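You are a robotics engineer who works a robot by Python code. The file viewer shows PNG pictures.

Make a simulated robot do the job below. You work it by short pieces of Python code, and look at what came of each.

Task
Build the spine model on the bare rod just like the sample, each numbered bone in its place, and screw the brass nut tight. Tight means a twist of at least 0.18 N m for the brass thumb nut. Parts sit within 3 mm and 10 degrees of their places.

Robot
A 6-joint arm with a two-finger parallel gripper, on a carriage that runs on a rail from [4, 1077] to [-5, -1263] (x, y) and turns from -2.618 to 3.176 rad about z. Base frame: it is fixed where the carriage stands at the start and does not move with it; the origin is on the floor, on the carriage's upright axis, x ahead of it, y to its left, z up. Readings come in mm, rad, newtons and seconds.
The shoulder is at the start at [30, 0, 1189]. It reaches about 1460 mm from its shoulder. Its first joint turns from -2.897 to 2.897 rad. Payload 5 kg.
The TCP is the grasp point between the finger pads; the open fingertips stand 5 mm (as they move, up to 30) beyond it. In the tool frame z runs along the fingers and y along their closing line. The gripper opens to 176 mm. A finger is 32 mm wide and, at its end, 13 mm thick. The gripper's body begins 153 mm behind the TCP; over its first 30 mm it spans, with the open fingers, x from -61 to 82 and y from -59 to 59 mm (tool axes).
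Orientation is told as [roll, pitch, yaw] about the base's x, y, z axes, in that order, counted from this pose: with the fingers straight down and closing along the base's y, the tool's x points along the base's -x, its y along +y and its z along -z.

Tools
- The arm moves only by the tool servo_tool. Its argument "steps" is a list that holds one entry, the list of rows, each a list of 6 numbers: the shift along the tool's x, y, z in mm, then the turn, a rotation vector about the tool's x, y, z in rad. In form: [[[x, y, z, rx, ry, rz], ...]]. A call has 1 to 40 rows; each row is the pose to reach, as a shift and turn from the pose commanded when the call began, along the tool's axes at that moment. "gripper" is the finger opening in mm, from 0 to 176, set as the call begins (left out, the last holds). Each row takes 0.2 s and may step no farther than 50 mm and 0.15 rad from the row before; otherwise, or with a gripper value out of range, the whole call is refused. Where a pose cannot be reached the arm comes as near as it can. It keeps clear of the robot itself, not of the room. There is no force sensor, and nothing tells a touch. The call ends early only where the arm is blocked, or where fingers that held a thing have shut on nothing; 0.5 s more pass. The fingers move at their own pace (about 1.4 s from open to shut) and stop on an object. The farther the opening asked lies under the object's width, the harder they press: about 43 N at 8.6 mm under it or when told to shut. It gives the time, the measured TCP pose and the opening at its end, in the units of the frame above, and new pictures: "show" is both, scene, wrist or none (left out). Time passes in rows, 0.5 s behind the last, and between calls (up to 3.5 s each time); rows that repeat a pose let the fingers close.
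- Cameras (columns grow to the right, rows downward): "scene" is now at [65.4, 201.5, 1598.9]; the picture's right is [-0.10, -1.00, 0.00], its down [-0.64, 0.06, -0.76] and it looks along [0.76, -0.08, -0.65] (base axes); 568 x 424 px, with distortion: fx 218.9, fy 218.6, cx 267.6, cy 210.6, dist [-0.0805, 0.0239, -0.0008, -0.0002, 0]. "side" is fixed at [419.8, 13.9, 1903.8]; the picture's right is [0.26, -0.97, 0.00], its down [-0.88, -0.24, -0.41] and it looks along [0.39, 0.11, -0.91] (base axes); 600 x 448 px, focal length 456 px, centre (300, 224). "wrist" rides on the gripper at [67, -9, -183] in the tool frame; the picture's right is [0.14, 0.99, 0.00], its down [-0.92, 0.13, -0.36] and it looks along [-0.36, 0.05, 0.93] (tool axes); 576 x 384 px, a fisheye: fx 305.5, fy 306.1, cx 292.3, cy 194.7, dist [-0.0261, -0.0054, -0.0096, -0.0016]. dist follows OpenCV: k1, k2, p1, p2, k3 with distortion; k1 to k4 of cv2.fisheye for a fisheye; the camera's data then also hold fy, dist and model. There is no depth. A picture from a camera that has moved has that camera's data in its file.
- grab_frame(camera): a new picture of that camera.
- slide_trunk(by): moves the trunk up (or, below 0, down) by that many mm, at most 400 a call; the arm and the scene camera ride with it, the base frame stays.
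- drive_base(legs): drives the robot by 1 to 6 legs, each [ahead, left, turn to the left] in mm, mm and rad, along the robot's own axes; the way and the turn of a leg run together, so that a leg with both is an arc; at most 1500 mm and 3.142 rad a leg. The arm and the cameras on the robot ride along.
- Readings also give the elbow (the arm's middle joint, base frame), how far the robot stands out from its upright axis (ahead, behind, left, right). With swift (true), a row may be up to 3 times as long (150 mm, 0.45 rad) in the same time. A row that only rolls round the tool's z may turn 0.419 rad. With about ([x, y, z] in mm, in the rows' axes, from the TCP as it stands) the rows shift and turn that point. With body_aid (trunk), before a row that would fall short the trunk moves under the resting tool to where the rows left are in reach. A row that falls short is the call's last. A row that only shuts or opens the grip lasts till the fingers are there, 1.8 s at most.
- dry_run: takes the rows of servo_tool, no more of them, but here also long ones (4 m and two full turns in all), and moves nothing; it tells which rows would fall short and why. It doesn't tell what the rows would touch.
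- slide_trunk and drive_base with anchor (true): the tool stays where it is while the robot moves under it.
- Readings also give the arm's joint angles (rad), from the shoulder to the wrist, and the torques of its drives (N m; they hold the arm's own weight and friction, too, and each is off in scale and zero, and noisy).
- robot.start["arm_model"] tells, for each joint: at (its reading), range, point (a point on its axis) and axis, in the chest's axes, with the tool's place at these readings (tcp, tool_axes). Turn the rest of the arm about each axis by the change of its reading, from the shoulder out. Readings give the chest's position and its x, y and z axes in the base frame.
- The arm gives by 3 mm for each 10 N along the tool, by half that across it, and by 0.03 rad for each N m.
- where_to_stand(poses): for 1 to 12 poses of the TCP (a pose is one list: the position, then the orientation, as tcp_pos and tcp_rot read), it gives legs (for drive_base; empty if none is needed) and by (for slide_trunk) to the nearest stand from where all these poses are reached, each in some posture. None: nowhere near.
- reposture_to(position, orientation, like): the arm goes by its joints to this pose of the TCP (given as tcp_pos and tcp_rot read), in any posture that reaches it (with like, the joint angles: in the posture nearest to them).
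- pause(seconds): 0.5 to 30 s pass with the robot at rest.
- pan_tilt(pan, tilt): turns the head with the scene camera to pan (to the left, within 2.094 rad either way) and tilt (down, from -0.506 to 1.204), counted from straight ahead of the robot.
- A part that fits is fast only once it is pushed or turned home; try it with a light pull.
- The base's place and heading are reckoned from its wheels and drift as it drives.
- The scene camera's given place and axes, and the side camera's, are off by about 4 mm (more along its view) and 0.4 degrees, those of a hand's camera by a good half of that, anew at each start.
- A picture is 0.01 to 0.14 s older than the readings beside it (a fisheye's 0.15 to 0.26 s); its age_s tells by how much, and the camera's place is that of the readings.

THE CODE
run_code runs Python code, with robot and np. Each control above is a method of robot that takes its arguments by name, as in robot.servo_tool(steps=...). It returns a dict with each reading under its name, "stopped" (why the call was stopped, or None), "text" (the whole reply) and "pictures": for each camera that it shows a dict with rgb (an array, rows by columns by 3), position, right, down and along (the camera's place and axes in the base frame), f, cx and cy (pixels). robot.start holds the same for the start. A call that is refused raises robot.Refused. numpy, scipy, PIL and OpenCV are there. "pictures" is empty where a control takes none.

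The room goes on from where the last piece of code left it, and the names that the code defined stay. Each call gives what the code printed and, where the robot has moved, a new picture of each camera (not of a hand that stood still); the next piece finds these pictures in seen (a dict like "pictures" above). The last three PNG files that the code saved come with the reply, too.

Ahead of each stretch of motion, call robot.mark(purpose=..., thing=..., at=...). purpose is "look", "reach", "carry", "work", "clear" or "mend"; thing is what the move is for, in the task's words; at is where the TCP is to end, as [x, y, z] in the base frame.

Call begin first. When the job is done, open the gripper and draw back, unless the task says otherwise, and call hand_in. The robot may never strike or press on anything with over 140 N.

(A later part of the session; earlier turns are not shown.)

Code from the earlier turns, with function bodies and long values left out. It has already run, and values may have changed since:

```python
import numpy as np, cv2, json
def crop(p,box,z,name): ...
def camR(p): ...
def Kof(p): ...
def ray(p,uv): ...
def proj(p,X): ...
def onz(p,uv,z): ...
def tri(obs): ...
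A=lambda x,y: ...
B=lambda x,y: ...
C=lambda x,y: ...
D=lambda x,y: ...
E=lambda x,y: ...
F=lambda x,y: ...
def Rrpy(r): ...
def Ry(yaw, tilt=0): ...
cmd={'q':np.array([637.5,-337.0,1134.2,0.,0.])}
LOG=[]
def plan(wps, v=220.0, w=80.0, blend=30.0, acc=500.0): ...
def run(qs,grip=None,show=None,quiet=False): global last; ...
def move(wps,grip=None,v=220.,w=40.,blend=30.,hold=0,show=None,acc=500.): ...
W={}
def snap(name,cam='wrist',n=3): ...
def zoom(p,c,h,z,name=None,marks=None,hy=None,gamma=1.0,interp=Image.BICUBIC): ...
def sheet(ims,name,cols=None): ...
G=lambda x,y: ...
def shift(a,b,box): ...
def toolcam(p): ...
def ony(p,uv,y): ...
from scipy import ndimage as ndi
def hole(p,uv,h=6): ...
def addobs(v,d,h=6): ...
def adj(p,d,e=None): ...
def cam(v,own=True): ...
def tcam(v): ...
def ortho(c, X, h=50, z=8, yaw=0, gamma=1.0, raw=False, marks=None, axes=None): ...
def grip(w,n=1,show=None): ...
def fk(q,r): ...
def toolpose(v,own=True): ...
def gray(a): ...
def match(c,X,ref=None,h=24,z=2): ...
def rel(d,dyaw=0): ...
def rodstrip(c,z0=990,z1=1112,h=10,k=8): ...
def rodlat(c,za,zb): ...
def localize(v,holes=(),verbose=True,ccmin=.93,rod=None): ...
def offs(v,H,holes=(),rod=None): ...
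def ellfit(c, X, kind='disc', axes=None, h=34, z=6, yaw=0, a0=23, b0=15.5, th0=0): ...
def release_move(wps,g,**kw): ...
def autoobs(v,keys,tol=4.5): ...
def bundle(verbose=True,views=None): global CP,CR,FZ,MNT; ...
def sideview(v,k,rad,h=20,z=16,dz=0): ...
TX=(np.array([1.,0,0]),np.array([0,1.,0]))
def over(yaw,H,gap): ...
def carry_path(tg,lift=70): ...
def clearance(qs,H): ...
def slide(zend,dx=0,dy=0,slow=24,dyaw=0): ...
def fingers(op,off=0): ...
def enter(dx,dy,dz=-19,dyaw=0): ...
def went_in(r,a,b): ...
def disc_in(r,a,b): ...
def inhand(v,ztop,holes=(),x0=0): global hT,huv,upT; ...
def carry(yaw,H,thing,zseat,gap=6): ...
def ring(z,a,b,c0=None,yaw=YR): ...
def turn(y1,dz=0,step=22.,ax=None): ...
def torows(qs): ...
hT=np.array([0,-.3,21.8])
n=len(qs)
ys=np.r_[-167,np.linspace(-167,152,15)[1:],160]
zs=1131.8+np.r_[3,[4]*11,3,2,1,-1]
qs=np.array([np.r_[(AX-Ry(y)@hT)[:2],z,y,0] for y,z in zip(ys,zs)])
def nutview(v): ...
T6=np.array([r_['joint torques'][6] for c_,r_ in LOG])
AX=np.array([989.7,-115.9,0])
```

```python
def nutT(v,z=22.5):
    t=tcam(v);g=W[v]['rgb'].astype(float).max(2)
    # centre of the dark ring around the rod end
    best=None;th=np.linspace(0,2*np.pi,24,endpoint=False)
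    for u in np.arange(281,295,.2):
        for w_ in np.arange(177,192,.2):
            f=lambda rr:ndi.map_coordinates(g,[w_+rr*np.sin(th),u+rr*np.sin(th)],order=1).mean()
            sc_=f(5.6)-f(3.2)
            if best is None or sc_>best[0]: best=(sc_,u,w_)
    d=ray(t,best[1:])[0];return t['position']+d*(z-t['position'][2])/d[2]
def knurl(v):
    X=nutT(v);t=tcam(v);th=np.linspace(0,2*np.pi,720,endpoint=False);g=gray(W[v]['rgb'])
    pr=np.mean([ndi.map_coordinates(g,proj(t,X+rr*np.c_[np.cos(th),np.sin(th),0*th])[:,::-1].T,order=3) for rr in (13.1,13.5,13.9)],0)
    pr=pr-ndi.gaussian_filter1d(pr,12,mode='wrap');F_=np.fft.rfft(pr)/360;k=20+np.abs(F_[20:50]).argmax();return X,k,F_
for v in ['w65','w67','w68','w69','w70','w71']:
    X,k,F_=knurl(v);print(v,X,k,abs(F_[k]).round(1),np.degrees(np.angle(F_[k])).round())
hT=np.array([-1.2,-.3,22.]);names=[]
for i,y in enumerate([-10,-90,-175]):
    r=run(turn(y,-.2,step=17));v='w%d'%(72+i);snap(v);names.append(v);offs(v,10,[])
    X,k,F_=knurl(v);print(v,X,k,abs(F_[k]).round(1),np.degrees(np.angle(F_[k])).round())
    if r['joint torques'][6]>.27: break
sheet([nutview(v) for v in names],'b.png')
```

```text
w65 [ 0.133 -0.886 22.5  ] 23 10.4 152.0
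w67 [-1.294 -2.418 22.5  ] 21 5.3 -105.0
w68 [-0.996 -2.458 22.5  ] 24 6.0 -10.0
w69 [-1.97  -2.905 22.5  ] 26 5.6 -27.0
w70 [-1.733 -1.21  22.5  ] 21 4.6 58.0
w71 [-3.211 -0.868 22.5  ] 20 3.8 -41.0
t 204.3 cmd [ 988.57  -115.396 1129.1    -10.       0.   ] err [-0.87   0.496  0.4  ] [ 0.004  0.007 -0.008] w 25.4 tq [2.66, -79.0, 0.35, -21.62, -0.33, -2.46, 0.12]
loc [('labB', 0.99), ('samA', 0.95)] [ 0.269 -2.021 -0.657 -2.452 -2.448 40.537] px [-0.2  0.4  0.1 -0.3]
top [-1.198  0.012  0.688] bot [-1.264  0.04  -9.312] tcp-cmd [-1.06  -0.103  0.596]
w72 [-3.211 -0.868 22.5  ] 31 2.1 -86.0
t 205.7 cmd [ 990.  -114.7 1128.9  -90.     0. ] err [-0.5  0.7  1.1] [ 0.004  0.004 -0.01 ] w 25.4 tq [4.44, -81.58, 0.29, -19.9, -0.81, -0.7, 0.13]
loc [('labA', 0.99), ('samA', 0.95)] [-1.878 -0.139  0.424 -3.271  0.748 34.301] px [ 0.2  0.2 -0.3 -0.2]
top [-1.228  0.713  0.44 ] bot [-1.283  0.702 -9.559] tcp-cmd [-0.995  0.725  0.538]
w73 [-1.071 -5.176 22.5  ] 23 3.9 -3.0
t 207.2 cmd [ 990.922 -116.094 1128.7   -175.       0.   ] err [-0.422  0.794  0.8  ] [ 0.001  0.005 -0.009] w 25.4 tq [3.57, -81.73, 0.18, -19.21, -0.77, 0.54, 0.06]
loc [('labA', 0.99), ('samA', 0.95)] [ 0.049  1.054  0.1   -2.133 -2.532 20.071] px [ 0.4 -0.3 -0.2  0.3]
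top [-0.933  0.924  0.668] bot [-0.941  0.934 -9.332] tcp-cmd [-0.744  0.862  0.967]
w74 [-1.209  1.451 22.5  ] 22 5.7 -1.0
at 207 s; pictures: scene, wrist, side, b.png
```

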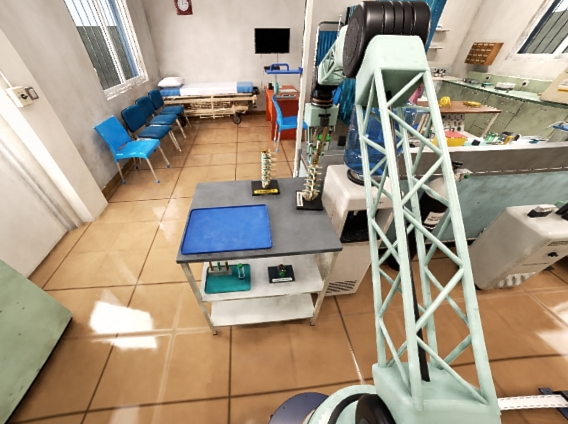

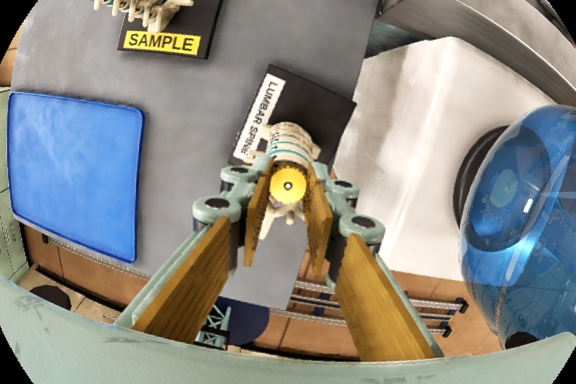

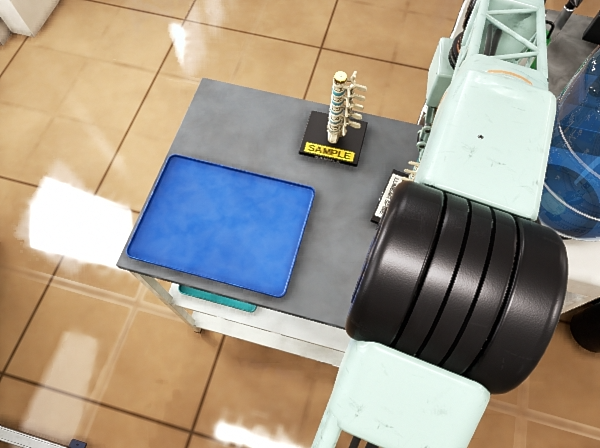

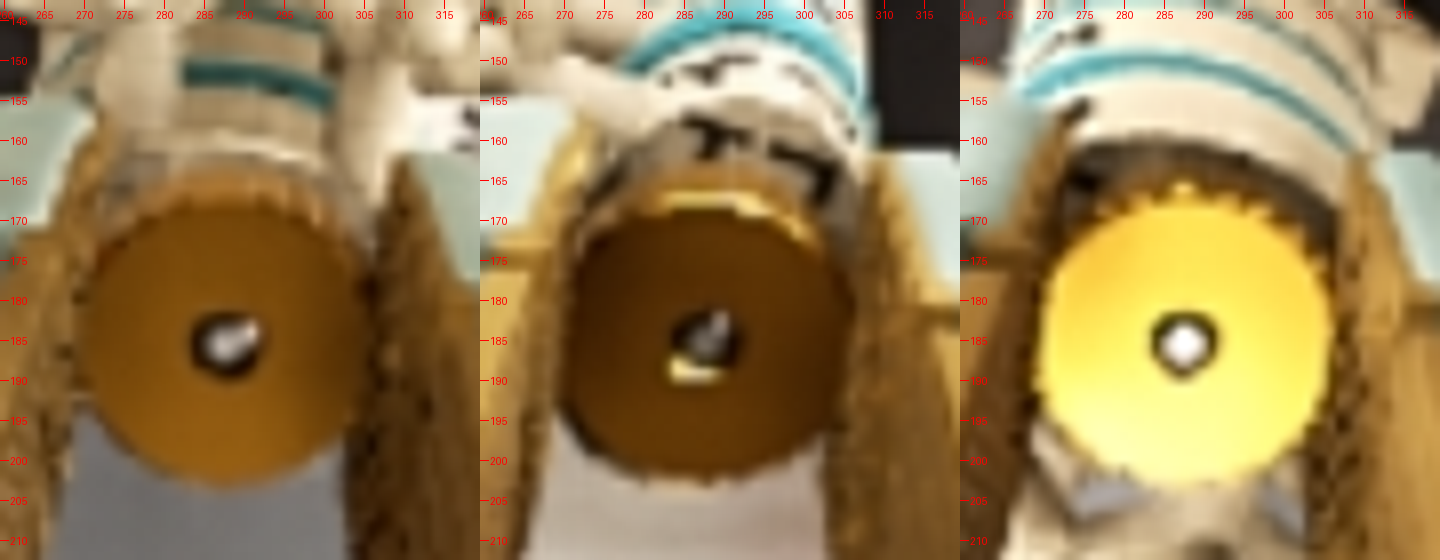

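```python
r=run(np.array([rel([0,0,2.5]),rel([0,0,4.5])]))
p=snap('w75');offs('w75',10,[])
sheet([nutview(v) for v in ['w74','w75']],'b.png')
print('nut',shift(W['w74'],p,(276,172,300,198)),'stack',shift(W['w74'],p,(272,135,308,158)))
```

```text
t 207.9 cmd [ 990.922 -116.094 1133.2   -175.       0.   ] err [-0.222  0.994 -3.4  ] [-0.001  0.005 -0.008] w 24.9 tq [4.48, -89.89, 0.52, -22.74, -1.12, -0.21, 0.18]
loc [('labA', 1.0), ('samA', 0.95)] [-0.232 -0.051 -0.019 -4.808  1.355  0.277] px [ 0.2  0.  -0.1  0. ]
top [-0.341  0.956  0.761] bot [-0.371  0.904 -9.239] tcp-cmd [-0.087  0.891 -3.443]
nut (array([-0.015, -0.102], dtype=float32), 0.9756046228533445) stack (array([-0.144, -0.17 ], dtype=float32), 0.7674792527216695)
at 208 s; pictures: scene, wrist, side, b.png
```

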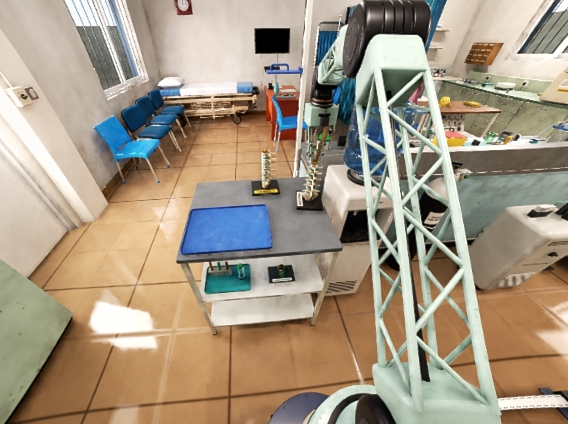

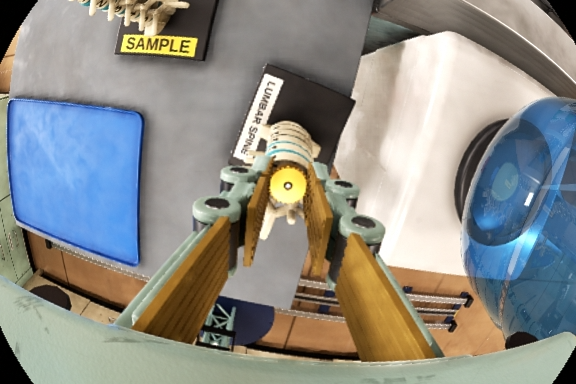

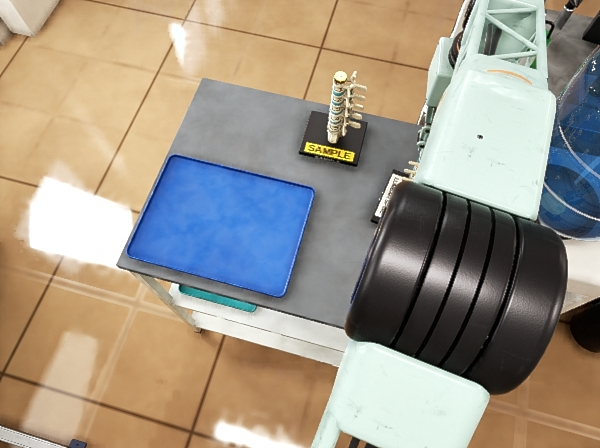

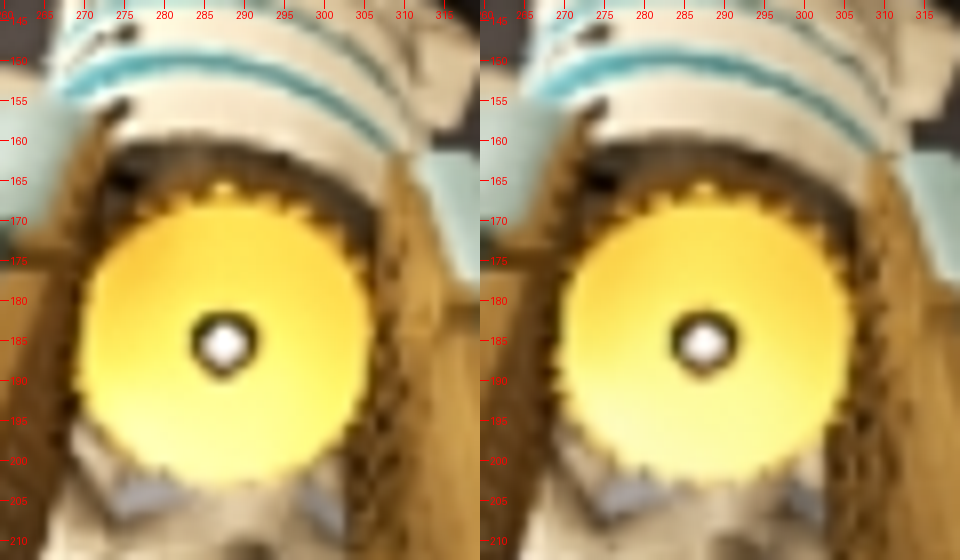

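```python
def nutT(v,z=22.5):
    t=tcam(v);g=W[v]['rgb'].astype(float).max(2)
    best=None;th=np.linspace(0,2*np.pi,24,endpoint=False)
    for u in np.arange(282,294,.2):
        for w_ in np.arange(177,192,.2):
            f=lambda rr:ndi.map_coordinates(g,[w_+rr*np.sin(th),u+rr*np.cos(th)],order=1).mean()
            sc_=f(5.6)-f(3.3)
            if best is None or sc_>best[0]: best=(sc_,u,w_)
    d=ray(t,best[1:])[0];return t['position']+d*(z-t['position'][2])/d[2]
def rewind(zg,y1=160):
    global hT
    grip(38);hT=np.array([0,-.3,22.]);y0=cmd['q'][3];n=int(np.ceil((y1-y0-16)/23))
    ys=np.r_[np.linspace(y0+8,y1-8,n+1),y1];zs=np.r_[1134.8,[1135.5]*(n-2),1134.5,1133.5,zg]
    return run(np.array([np.r_[(AX-Ry(y)@hT)[:2],z,y,0] for y,z in zip(ys,zs)]))
for v in ['w65','w67','w68','w69','w70','w71','w74','w75']:
    X,k,F_=knurl(v);print(v,X,k,abs(F_[k]).round(1),np.degrees(np.angle(F_[k])).round())
AX=np.array([989.3,-115.4,0])
r=rewind(1130.3);snap('w76')
r=grip(22.5);snap('w77');hT=nutT('w77',23);print(hT);names=['w77']
for i,y in enumerate([95,30,-35,-105,-175]):
    r=run(turn(y,-.2,step=17.5));v='w%d'%(78+i);snap(v);names.append(v);offs(v,10,[])
    X,k,F_=knurl(v);print(v,X,k,abs(F_[k]).round(1),np.degrees(np.angle(F_[k])).round())
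    if r['joint torques'][6]>.27: break
sheet([nutview(v) for v in names],'b.png',3)
```

```text
w65 [-0.849 -0.323 22.5  ] 24 11.2 -171.0
w67 [-0.442 -0.665 22.5  ] 24 10.5 177.0
w68 [-0.243 -1.409 22.5  ] 24 15.8 130.0
w69 [-0.212 -2.274 22.5  ] 24 20.4 37.0
w70 [-0.551 -0.363 22.5  ] 24 14.5 7.0
w71 [-2.063 -0.303 22.5  ] 24 6.1 40.0
w74 [-1.764 -0.343 22.5  ] 24 9.5 -161.0
w75 [-1.615 -0.363 22.5  ] 24 10.1 179.0
t 208.7 cmd [ 990.922 -116.094 1133.2   -175.       0.   ] err [-1.022 -0.906  0.8  ] [-0.     0.005  0.   ] w 37.9 tq [1.13, -81.75, 0.41, -19.31, 0.02, 0.0, 0.1]
t 213.2 cmd [ 989.197 -115.682 1130.3    160.       0.   ] err [ 0.103 -0.518 -0.4  ] [-0.     0.002  0.004] w 37.9 tq [0.79, -83.06, 1.35, -20.0, 0.12, 0.09, 0.09]
t 214.1 cmd [ 989.197 -115.682 1130.3    160.       0.   ] err [ 0.103  0.682 -0.8  ] [-0.001  0.001  0.   ] w 27.1 tq [1.9, -82.44, 1.18, -19.16, -0.32, 0.06, 0.11]
[-0.723 -0.347 23.   ]
t 215.2 cmd [ 989.018 -116.15  1130.1     95.       0.   ] err [-0.418 -0.75  -0.4  ] [ 0.006  0.002 -0.001] w 26.8 tq [4.2, -82.34, 0.44, -19.93, -0.83, -0.41, 0.03]
loc [('labA', 0.96)] [-0.365 -0.928 -0.445  7.726  2.665  1.452] px [0.  0.1]
top [-0.743  0.792 -0.227] bot [ -0.817   0.892 -10.226] tcp-cmd [-0.065 -0.048 -0.336]
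w78 [-0.849 -0.323 22.5  ] 23 2.8 30.0
t 216.5 cmd [ 988.501 -115.461 1129.9     30.       0.   ] err [0.699 1.161 0.2  ] [-0.    -0.004  0.   ] w 26.8 tq [1.52, -80.28, 0.56, -19.78, -0.11, -0.06, 0.18]
loc [] [ 0.458  1.161  0.482 -0.     0.    -0.   ] px []
top [-0.22   0.691 -0.379] bot [ -0.194   0.703 -10.379] tcp-cmd [ 0.241  0.    -0.282]
w79 [-1.316 -0.403 22.5  ] 23 2.8 130.0
t 217.7 cmd [ 988.907 -114.701 1129.7    -35.       0.   ] err [-0.907 -0.299 -1.5  ] [-0.001  0.001 -0.001] w 26.8 tq [1.23, -83.27, 0.63, -18.87, -0.18, -0.1, 0.12]
loc [('labB', 0.99), ('samA', 0.97), ('samB', 0.97)] [-0.668 -0.648 -0.903 -3.198 -4.286 14.548] px [ 0.   0.5 -0.  -0.1  0.  -0.1]
top [-0.878  0.046 -1.437] bot [ -0.842   0.019 -11.436] tcp-cmd [-0.54  -0.432 -1.14 ]
w80 [-2.786  3.255 22.5  ] 24 1.8 -151.0
t 218.9 cmd [ 989.822 -114.791 1129.5   -105.       0.   ] err [-0.722 -0.509 -0.5  ] [ 0.003  0.003 -0.002] w 26.8 tq [2.03, -82.3, 0.96, -19.08, -0.03, 0.09, 0.1]
loc [('labA', 0.99)] [ 0.182 -0.539  0.709  0.741  2.515  0.513] px [-0.1 -0. ]
top [-1.617  0.625 -1.751] bot [ -1.665   0.67  -11.751] tcp-cmd [-0.992  0.072 -1.25 ]
w81 [-2.662 -0.222 22.5  ] 23 3.0 -112.0
t 220.1 cmd [ 990.05  -115.682 1129.3   -175.       0.   ] err [-1.25  -0.118 -0.4  ] [ 0.005  0.002 -0.002] w 26.8 tq [3.94, -82.33, -0.03, -20.91, -0.72, -1.01, 0.12]
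loc [('labA', 0.98)] [ 0.309 -1.026  0.092  7.484  2.917  1.473] px [-0.1  0. ]
top [-2.43   1.374 -1.218] bot [ -2.487   1.476 -11.217] tcp-cmd [-1.665  0.821 -0.525]
w82 [-0.998 -0.303 22.5  ] 25 8.9 168.0
at 220 s; pictures: scene, wrist, side, b.png
```

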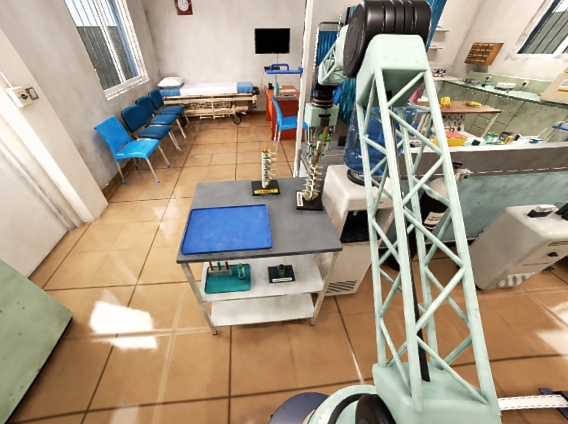

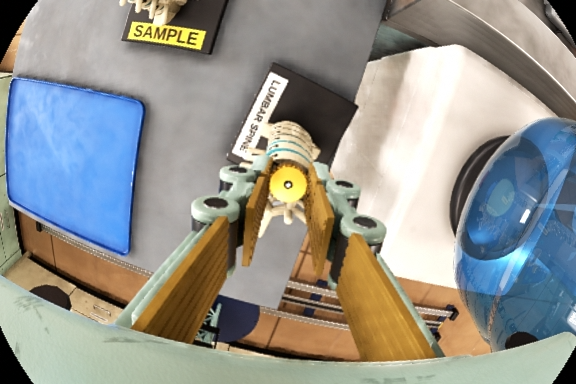

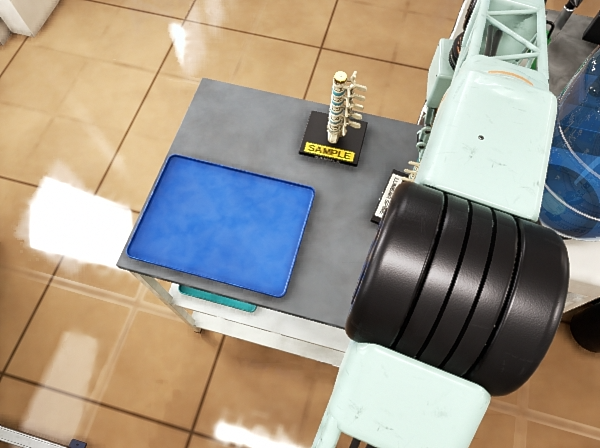

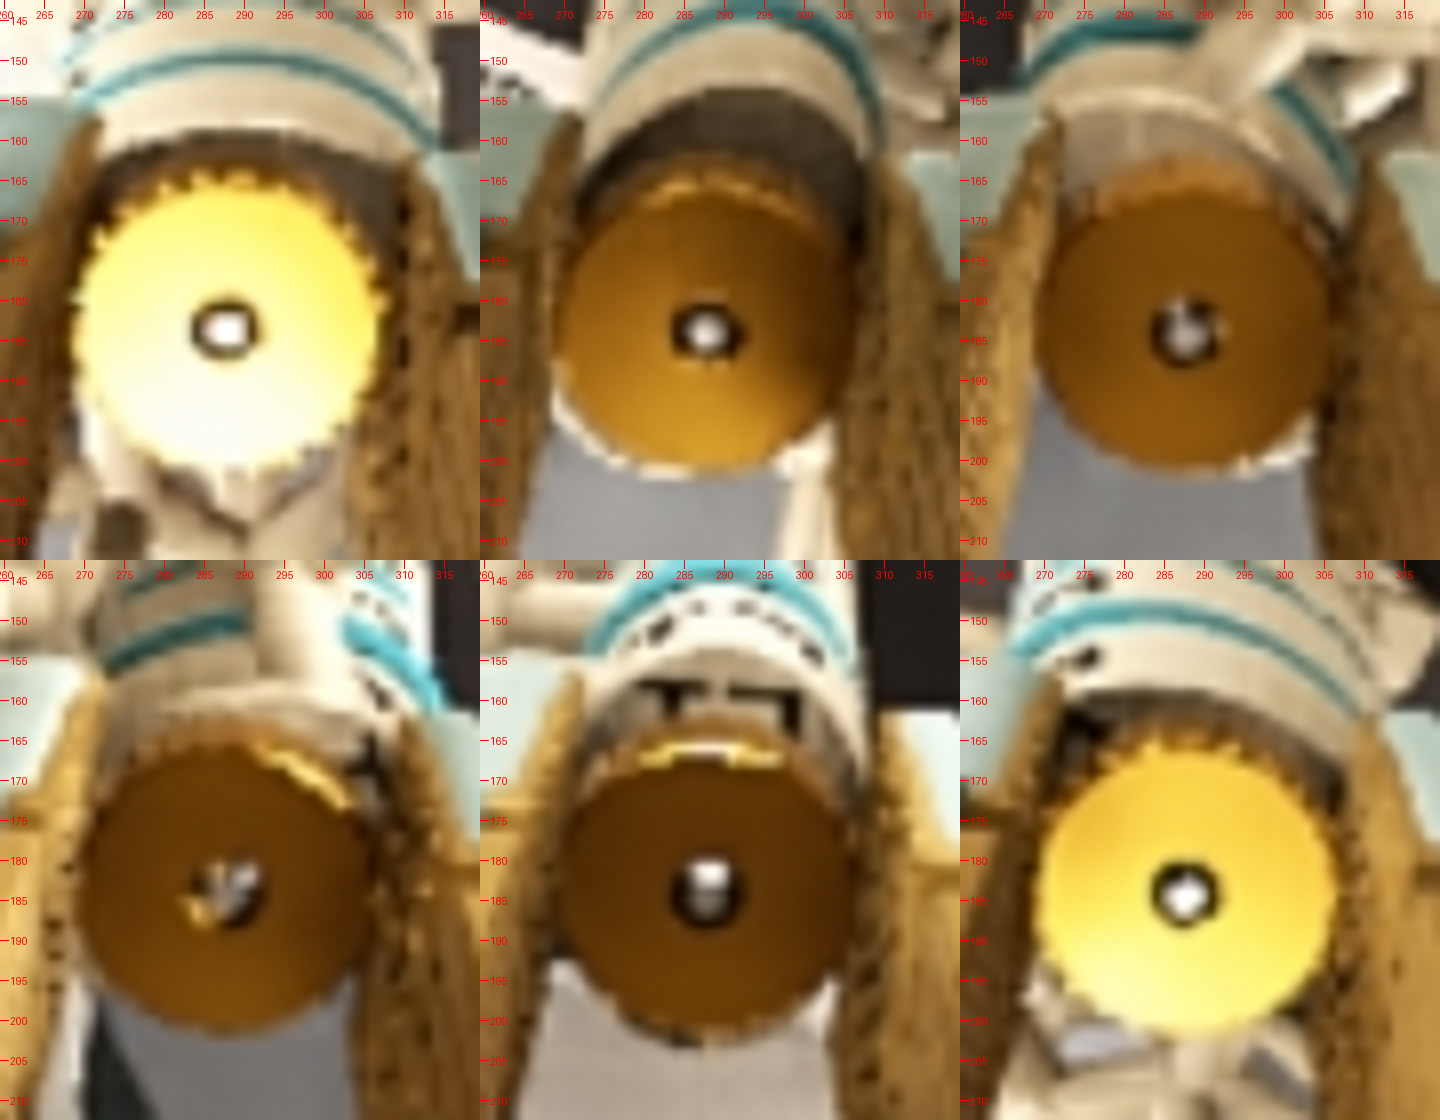

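```python
def kph(v):
    X,k,F_=knurl(v);return X[:2],abs(F_[24]).round(1),np.degrees(np.angle(F_[24])).round()
for v in ['w75','w76','w77','w78','w79','w82']: print(v,*kph(v))
sheet([ortho(tcam(v),nutT(v),20,11,axes=TX) for v in ['w70','w74','w76','w77','w82']],'b.png',3)
print('stack vs nut, w75->w82',shift(W['w75'],W['w82'],(281,178,295,192)),shift(W['w75'],W['w82'],(270,146,308,161)))
print('stack vs nut, w70->w77',shift(W['w70'],W['w77'],(281,178,295,192)),shift(W['w70'],W['w77'],(270,146,308,161)))
```

```text
w75 [-1.615 -0.363] 10.1 179.0
w76 [-0.669 -1.209] 18.5 53.0
w77 [-0.551 -0.363] 14.3 47.0
w78 [-0.849 -0.323] 1.7 -89.0
w79 [-1.316 -0.403] 1.6 -37.0
w82 [-0.998 -0.303] 8.5 132.0
stack vs nut, w75->w82 (array([ 0.244, -1.102], dtype=float32), 0.8867539316040098) (array([ 0.294, -0.967], dtype=float32), 0.82830372287843)
stack vs nut, w70->w77 (array([-0.028, -0.241], dtype=float32), 0.880395268105126) (array([-0.411,  0.261], dtype=float32), 0.9093969922715205)
at 220 s; pictures: b.png
```

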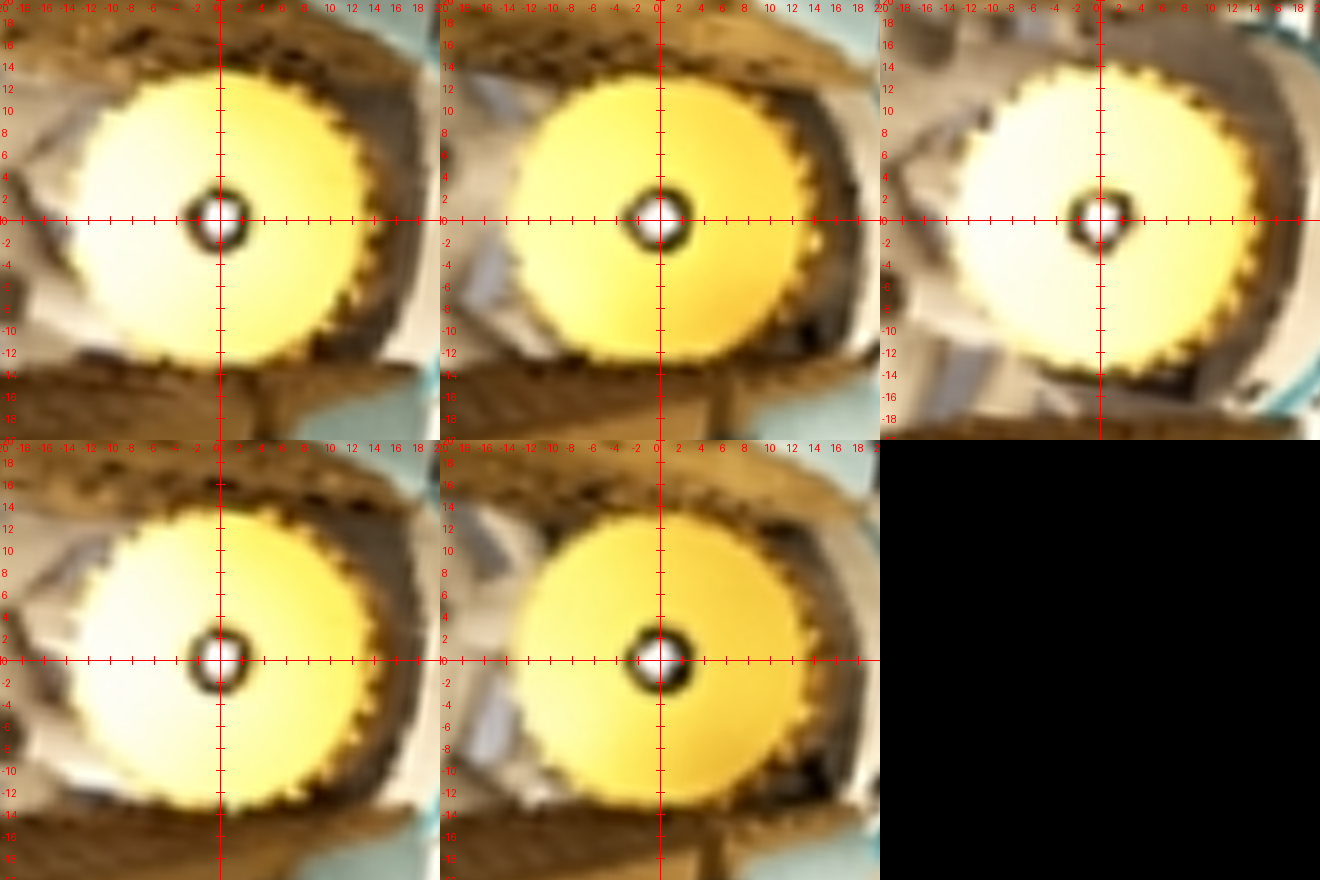

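```python
AX=np.array([989.1,-115.2,0])
r=rewind(1130.0);snap('w83')
r=grip(22);snap('w84');hT=nutT('w84',23.3);print(hT,kph('w83'),kph('w84'));names=['w84']
for i,y in enumerate([95,30,-35,-105,-175]):
    r=run(turn(y,-.16,step=17.5));v='w%d'%(85+i);snap(v);names.append(v);offs(v,10,[])
    if r['joint torques'][6]>.27: break
print(kph(v))
sheet([nutview(v) for v in names],'b.png',3)
```

```text
t 221.0 cmd [ 990.05  -115.682 1129.3   -175.       0.   ] err [ 0.05  -0.118 -0.2  ] [-0.005  0.003 -0.003] w 38.0 tq [0.2, -81.98, 0.0, -19.67, -0.15, -0.06, -0.04]
t 225.5 cmd [ 988.997 -115.482 1130.     160.       0.   ] err [ 0.003  0.882 -0.6  ] [-0.002  0.007  0.004] w 38.0 tq [1.46, -82.52, 0.43, -19.63, -0.02, -0.09, 0.16]
t 226.7 cmd [ 988.997 -115.482 1130.     160.       0.   ] err [ 0.103  1.082 -0.7  ] [-0.002  0.007  0.004] w 26.0 tq [1.59, -81.43, 0.55, -19.71, -0.05, 0.06, 0.11]
[-0.079 -0.438 23.3  ] (array([ 0.153, -0.745]), np.float32(13.9), np.float32(24.0)) (array([ 0.192, -0.464]), np.float32(10.6), np.float32(11.0))
t 227.9 cmd [ 988.671 -115.317 1129.84    95.       0.   ] err [ 0.329  0.217 -0.84 ] [ 0.001 -0.003 -0.004] w 25.0 tq [2.33, -81.53, 0.73, -17.93, -0.17, 1.28, 0.06]
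loc [('labA', 0.96)] [ 0.035  0.483 -0.152  4.171  6.253  1.456] px [0.1 0.1]
top [-0.357  0.713 -1.428] bot [ -0.388   0.742 -11.427] tcp-cmd [ 0.43  -0.215 -0.967]
t 229.0 cmd [ 988.812 -114.86  1129.68    30.       0.   ] err [ 0.388 -0.94   0.02 ] [ 0.     0.006 -0.002] w 25.0 tq [1.28, -81.67, -0.14, -21.0, -0.04, -1.12, 0.04]
loc [] [-0.247  0.014 -0.211 -0.    -0.    -0.   ] px []
top [-0.114 -0.105 -0.39 ] bot [ -0.181  -0.131 -10.389] tcp-cmd [ 0.635 -0.953  0.231]
t 230.2 cmd [ 989.286 -114.796 1129.52   -35.       0.   ] err [-0.086  0.396 -0.22 ] [-0.     0.003 -0.   ] w 25.0 tq [4.11, -81.7, 0.49, -20.05, -0.69, -0.05, 0.13]
loc [('labB', 0.99), ('samA', 0.97), ('samB', 0.96)] [ 0.106 -1.044 -0.119 -1.668 -2.192 34.963] px [ 0.1  0.4 -0.  -0.2 -0.  -0.1]
top [-1.672  0.217 -1.486] bot [ -1.665   0.205 -11.486] tcp-cmd [-1.034 -0.357 -0.706]
t 231.7 cmd [ 989.544 -115.237 1129.36  -105.       0.   ] err [ 0.156  0.837 -0.26 ] [ 0.003  0.    -0.006] w 25.0 tq [5.29, -82.65, 0.55, -19.47, -1.37, -0.24, 0.17]
loc [('labA', 0.99)] [ 1.149  0.826  0.319 -3.622 -1.682 -0.944] px [0.  0.1]
top [-1.573  0.571 -1.667] bot [ -1.556   0.578 -11.667] tcp-cmd [-0.894 -0.077 -0.726]
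t 232.8 cmd [ 989.217 -115.629 1129.2   -175.       0.   ] err [ 0.283 -0.071 -1.1  ] [ 0.003 -0.002 -0.005] w 25.0 tq [4.85, -82.36, 0.07, -19.58, -0.39, -0.28, 0.06]
loc [('labA', 0.98)] [ 0.538 -1.251 -1.58   5.232  7.272  1.606] px [-0.1  0.1]
top [-1.285  2.141 -0.972] bot [ -1.357   2.195 -10.972] tcp-cmd [-0.151  1.277  0.123]
(array([-0.254, -0.403]), np.float32(8.1), np.float32(176.0))
at 233 s; pictures: scene, wrist, side, b.png
```

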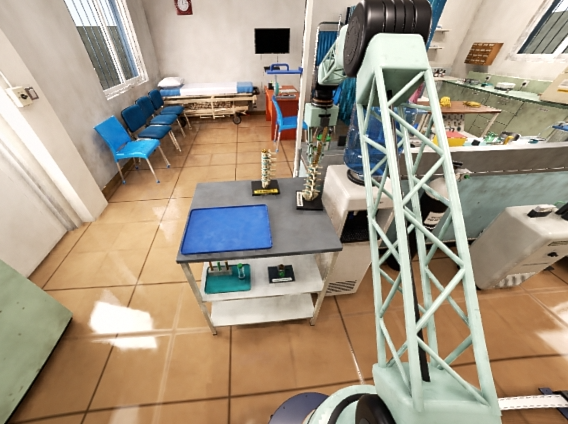

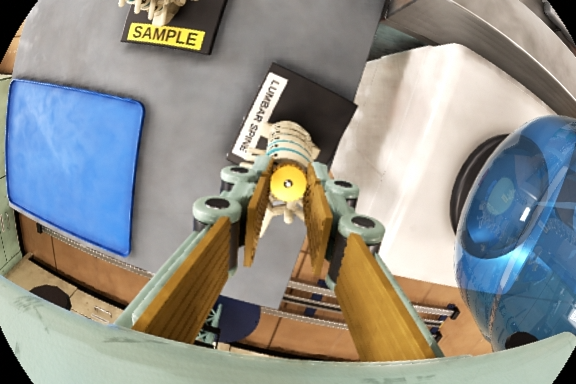

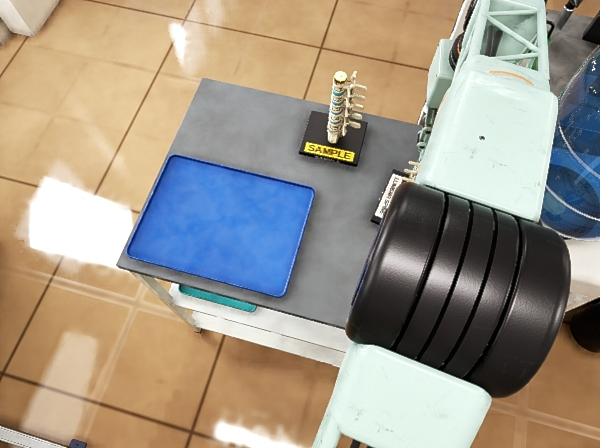

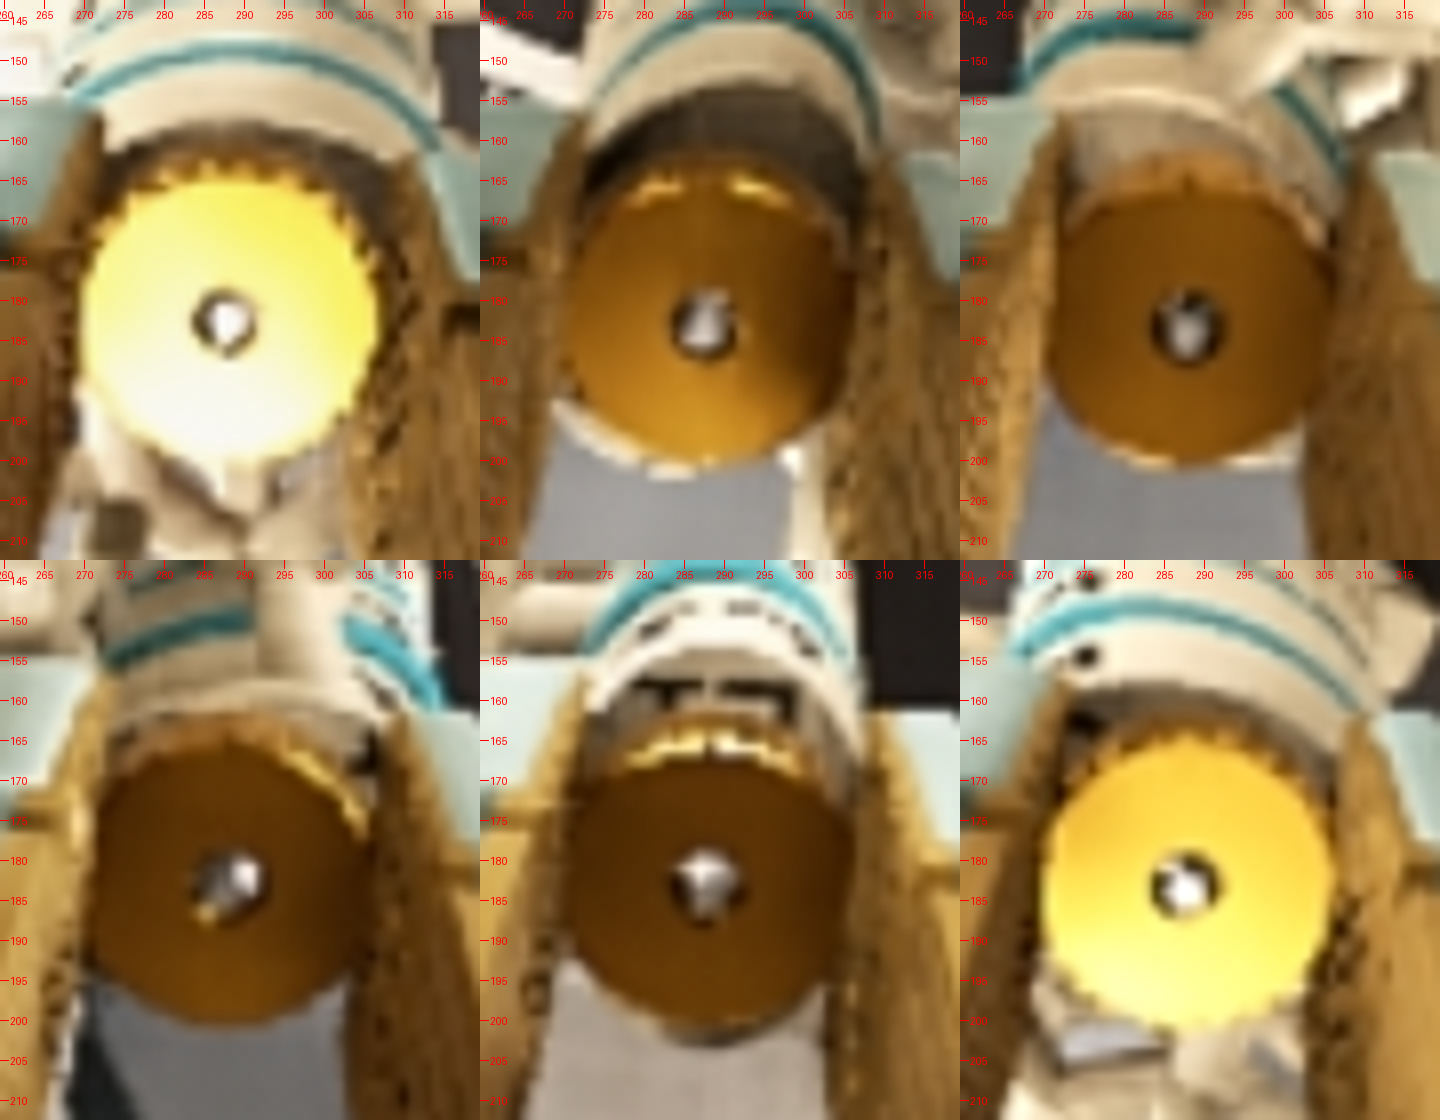

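```python
AX=np.array([989.2,-114.8,0])
r=rewind(1129.8);snap('w90')
r=grip(22);snap('w91');hT=nutT('w91',23.5);print(hT,kph('w90'),kph('w91'));names=['w91']
for i,y in enumerate([100,40,-20,-75,-125,-175]):
    r=run(turn(y,-.12,step=17.5));v='w%d'%(92+i);snap(v);names.append(v)
    if r['joint torques'][6]>.27: break
print(kph(v));offs(v,10,[])
sheet([nutview(v) for v in names[-6:]],'b.png',3)
```

```text
t 233.5 cmd [ 989.217 -115.629 1129.2   -175.       0.   ] err [-0.517 -0.871 -1.   ] [ 0.003  0.    -0.006] w 38.6 tq [0.65, -82.05, 0.14, -19.69, 0.04, 0.02, 0.1]
t 238.0 cmd [ 989.097 -115.082 1129.8    160.       0.   ] err [ 2.303 -1.418  1.   ] [-0.002  0.001 -0.001] w 38.6 tq [1.15, -81.45, 1.17, -20.22, 0.12, -0.04, 0.31]
t 238.8 cmd [ 989.097 -115.082 1129.8    160.       0.   ] err [ 2.503 -1.018  0.9  ] [-0.002  0.001 -0.001] w 26.9 tq [2.58, -82.62, 0.54, -19.32, -0.43, 0.21, 0.23]
[-1.344 -0.27  23.5  ] (array([-0.77 ,  0.241]), np.float32(10.8), np.float32(69.0)) (array([-0.998, -0.303]), np.float32(12.9), np.float32(60.0))
t 239.9 cmd [ 989.168 -116.17  1129.68   100.       0.   ] err [ 0.532 -1.53   0.22 ] [ 0.007  0.002 -0.001] w 26.9 tq [1.79, -81.77, 1.07, -19.9, -0.17, -0.32, 0.13]
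t 241.1 cmd [ 987.997 -115.457 1129.56    40.       0.   ] err [-0.597 -0.643  0.84 ] [-0.006 -0.001 -0.002] w 26.9 tq [2.67, -83.52, 0.93, -19.36, 0.33, -1.05, -0.1]
t 242.3 cmd [ 988.029 -114.087 1129.44   -20.       0.   ] err [-0.229 -0.813  0.66 ] [-0.     0.002 -0.007] w 26.9 tq [-1.08, -78.55, 0.81, -18.73, 0.69, -0.18, 0.12]
t 243.6 cmd [ 989.113 -113.432 1129.32   -75.       0.   ] err [-0.413 -0.068  0.28 ] [-0.004  0.003 -0.   ] w 26.9 tq [-0.17, -82.12, 0.68, -19.23, 0.48, -0.04, 0.1]
t 244.5 cmd [ 990.192 -113.854 1129.2   -125.       0.   ] err [-0.692 -0.046  0.5  ] [-0.001  0.008 -0.004] w 26.9 tq [0.63, -82.55, 0.81, -20.06, 0.09, -1.47, 0.07]
t 245.5 cmd [ 990.562 -114.952 1129.08  -175.       0.   ] err [-1.162 -0.148  1.22 ] [ 0.001 -0.001 -0.004] w 26.9 tq [-0.2, -81.25, 0.15, -19.87, 0.52, 0.08, 0.1]
(array([-1.297, -0.262]), np.float32(8.0), np.float32(92.0))
loc [('labA', 0.98)] [ 0.298 -0.359  0.079  5.528  6.524  1.6  ] px [-0.1  0.1]
top [-2.299  1.327 -0.57 ] bot [ -2.357   1.367 -10.569] tcp-cmd [-1.417  0.286  0.842]
at 246 s; pictures: scene, wrist, side, b.png
```

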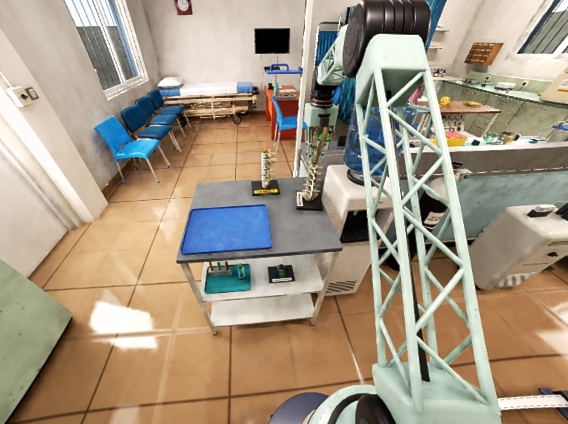

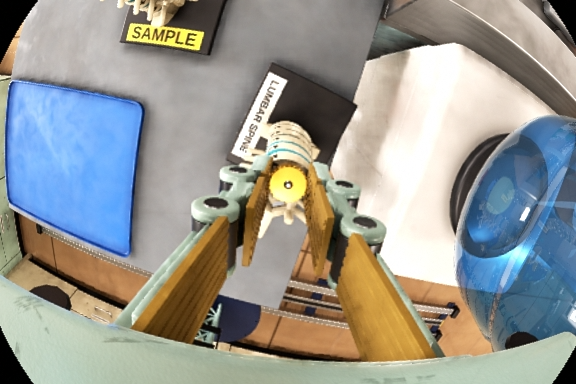

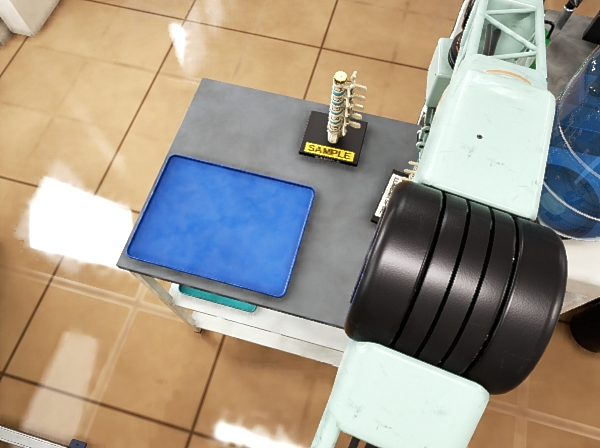

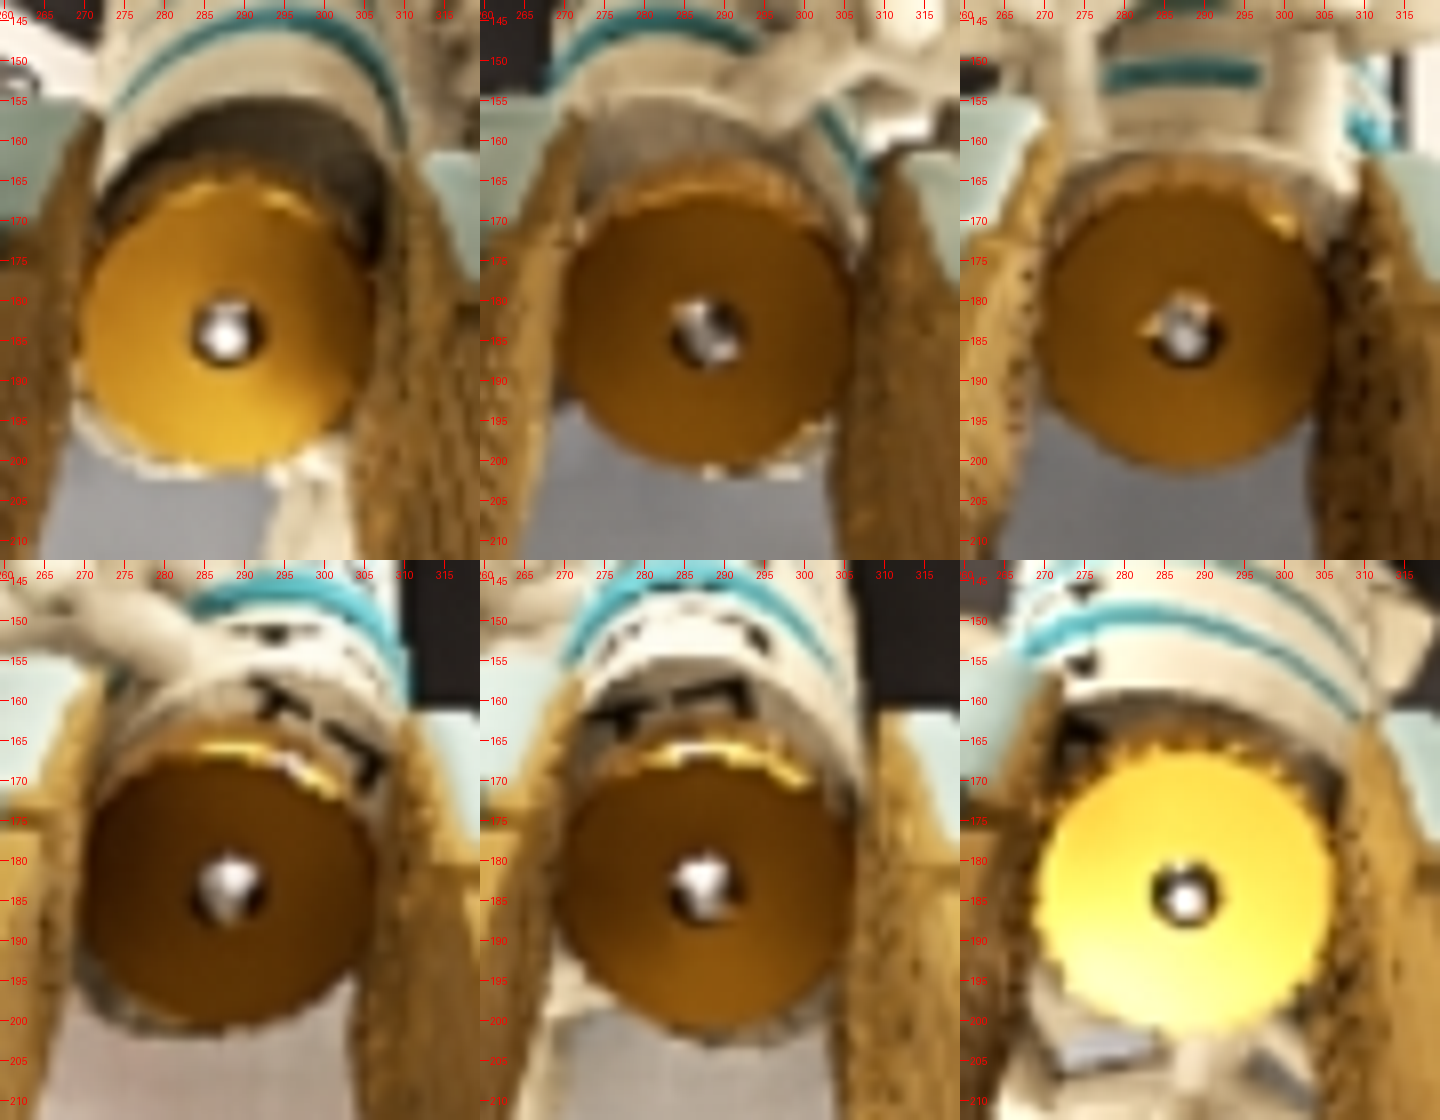

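```python
snap('c97','scene')
def nutc(v,z=23.):
    # circle fit on yellow-ness, all round
    t=tcam(v);im=ortho(t,[0,0,z],20,8,axes=TX,raw=True).astype(np.float32)
    e=ellfit(t,nutT(v,z),'bone',axes=TX,a0=13.3,b0=13.35,th0=0);return nutT(v,z)[:2]+e[:2]
def discline(v,z=56.):
    t=tcam(v);im=ortho(t,[17,0,z],8,10,axes=TX,raw=True).astype(np.float32)
    f=np.clip((im[...,2]-im[...,0])[20:140].mean(0)+12,0,None);x=(np.arange(160)+.5)/10-8+17
    k=f.argmax();sl=slice(max(0,k-20),k+20);return (f[sl]*x[sl]).sum()/f[sl].sum()
for grp in (['w67','w68','w74','w75','w82','w89','w97'],['w64','w65','w69','w70','w76','w77','w83','w84','w90','w91']):
    for v in grp:
        a=nutc(v);b=discline(v);h_=nutT(v,23.);print(v,'outline',a,'hole',h_[:2],'disc %.2f'%b,'height index %.2f %.2f'%((b-a[0]-17)/.34,(b-h_[0]-17)/.34),W[v]['tcp'][2])
sheet([zoom(W[v],(314,163),10,22) for v in ['c62','c69','c97']],'a.png')
sheet([ortho(tcam(v),np.r_[nutc(v),23]+[6,0,0],20,8,axes=TX) for v in ['w68','w74','w82','w89','w97','w69','w76','w83','w90']],'b.png',5)
```

```text
w67 outline [-1.18  -0.202] hole [-0.613 -0.649] disc 17.55 height index 5.09 3.43 1131.4
w68 outline [-0.54  -1.368] hole [-0.414 -1.396] disc 17.17 height index 2.09 1.71 1132.2
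w74 outline [-2.236 -0.307] hole [-1.939 -0.326] disc 15.51 height index 2.20 1.32 1129.5
w75 outline [-2.112 -0.364] hole [-1.789 -0.347] disc 15.71 height index 2.41 1.46 1129.8
w82 outline [-1.327 -0.369] hole [-1.171 -0.286] disc 16.28 height index 1.79 1.33 1128.9
w89 outline [-0.695 -0.339] hole [-0.425 -0.387] disc 16.54 height index 0.68 -0.11 1128.1
w97 outline [-1.304 -0.408] hole [-1.47  -0.246] disc 15.84 height index 0.43 0.92 1130.3
w64 outline [-1.274 -0.289] hole [-0.425 -0.387] disc 20.46 height index 13.92 11.42 1143.4
w65 outline [-1.297 -0.248] hole [-1.022 -0.306] disc 17.61 height index 5.62 4.81 1138.1
w69 outline [-0.521 -2.172] hole [-0.383 -2.263] disc 17.35 height index 2.55 2.14 1131.3
w70 outline [-1.101 -0.28 ] hole [-0.723 -0.347] disc 16.88 height index 2.89 1.78 1130.5
w76 outline [-0.753 -1.034] hole [-0.841 -1.194] disc 16.75 height index 1.48 1.74 1129.9
w77 outline [-0.956 -0.399] hole [-0.723 -0.347] disc 16.71 height index 1.95 1.26 1129.5
w83 outline [-0.038 -0.599] hole [-0.017 -0.73 ] disc 17.26 height index 0.88 0.81 1129.4
w84 outline [-0.227 -0.287] hole [ 0.022 -0.448] disc 17.37 height index 1.76 1.02 1129.3
w90 outline [-0.631 -0.026] hole [-0.942  0.259] disc 16.11 height index -0.76 0.15 1130.8
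w91 outline [-1.029 -0.443] hole [-1.171 -0.286] disc 15.91 height index -0.19 0.22 1130.7
at 246 s; pictures: a.png, b.png
```

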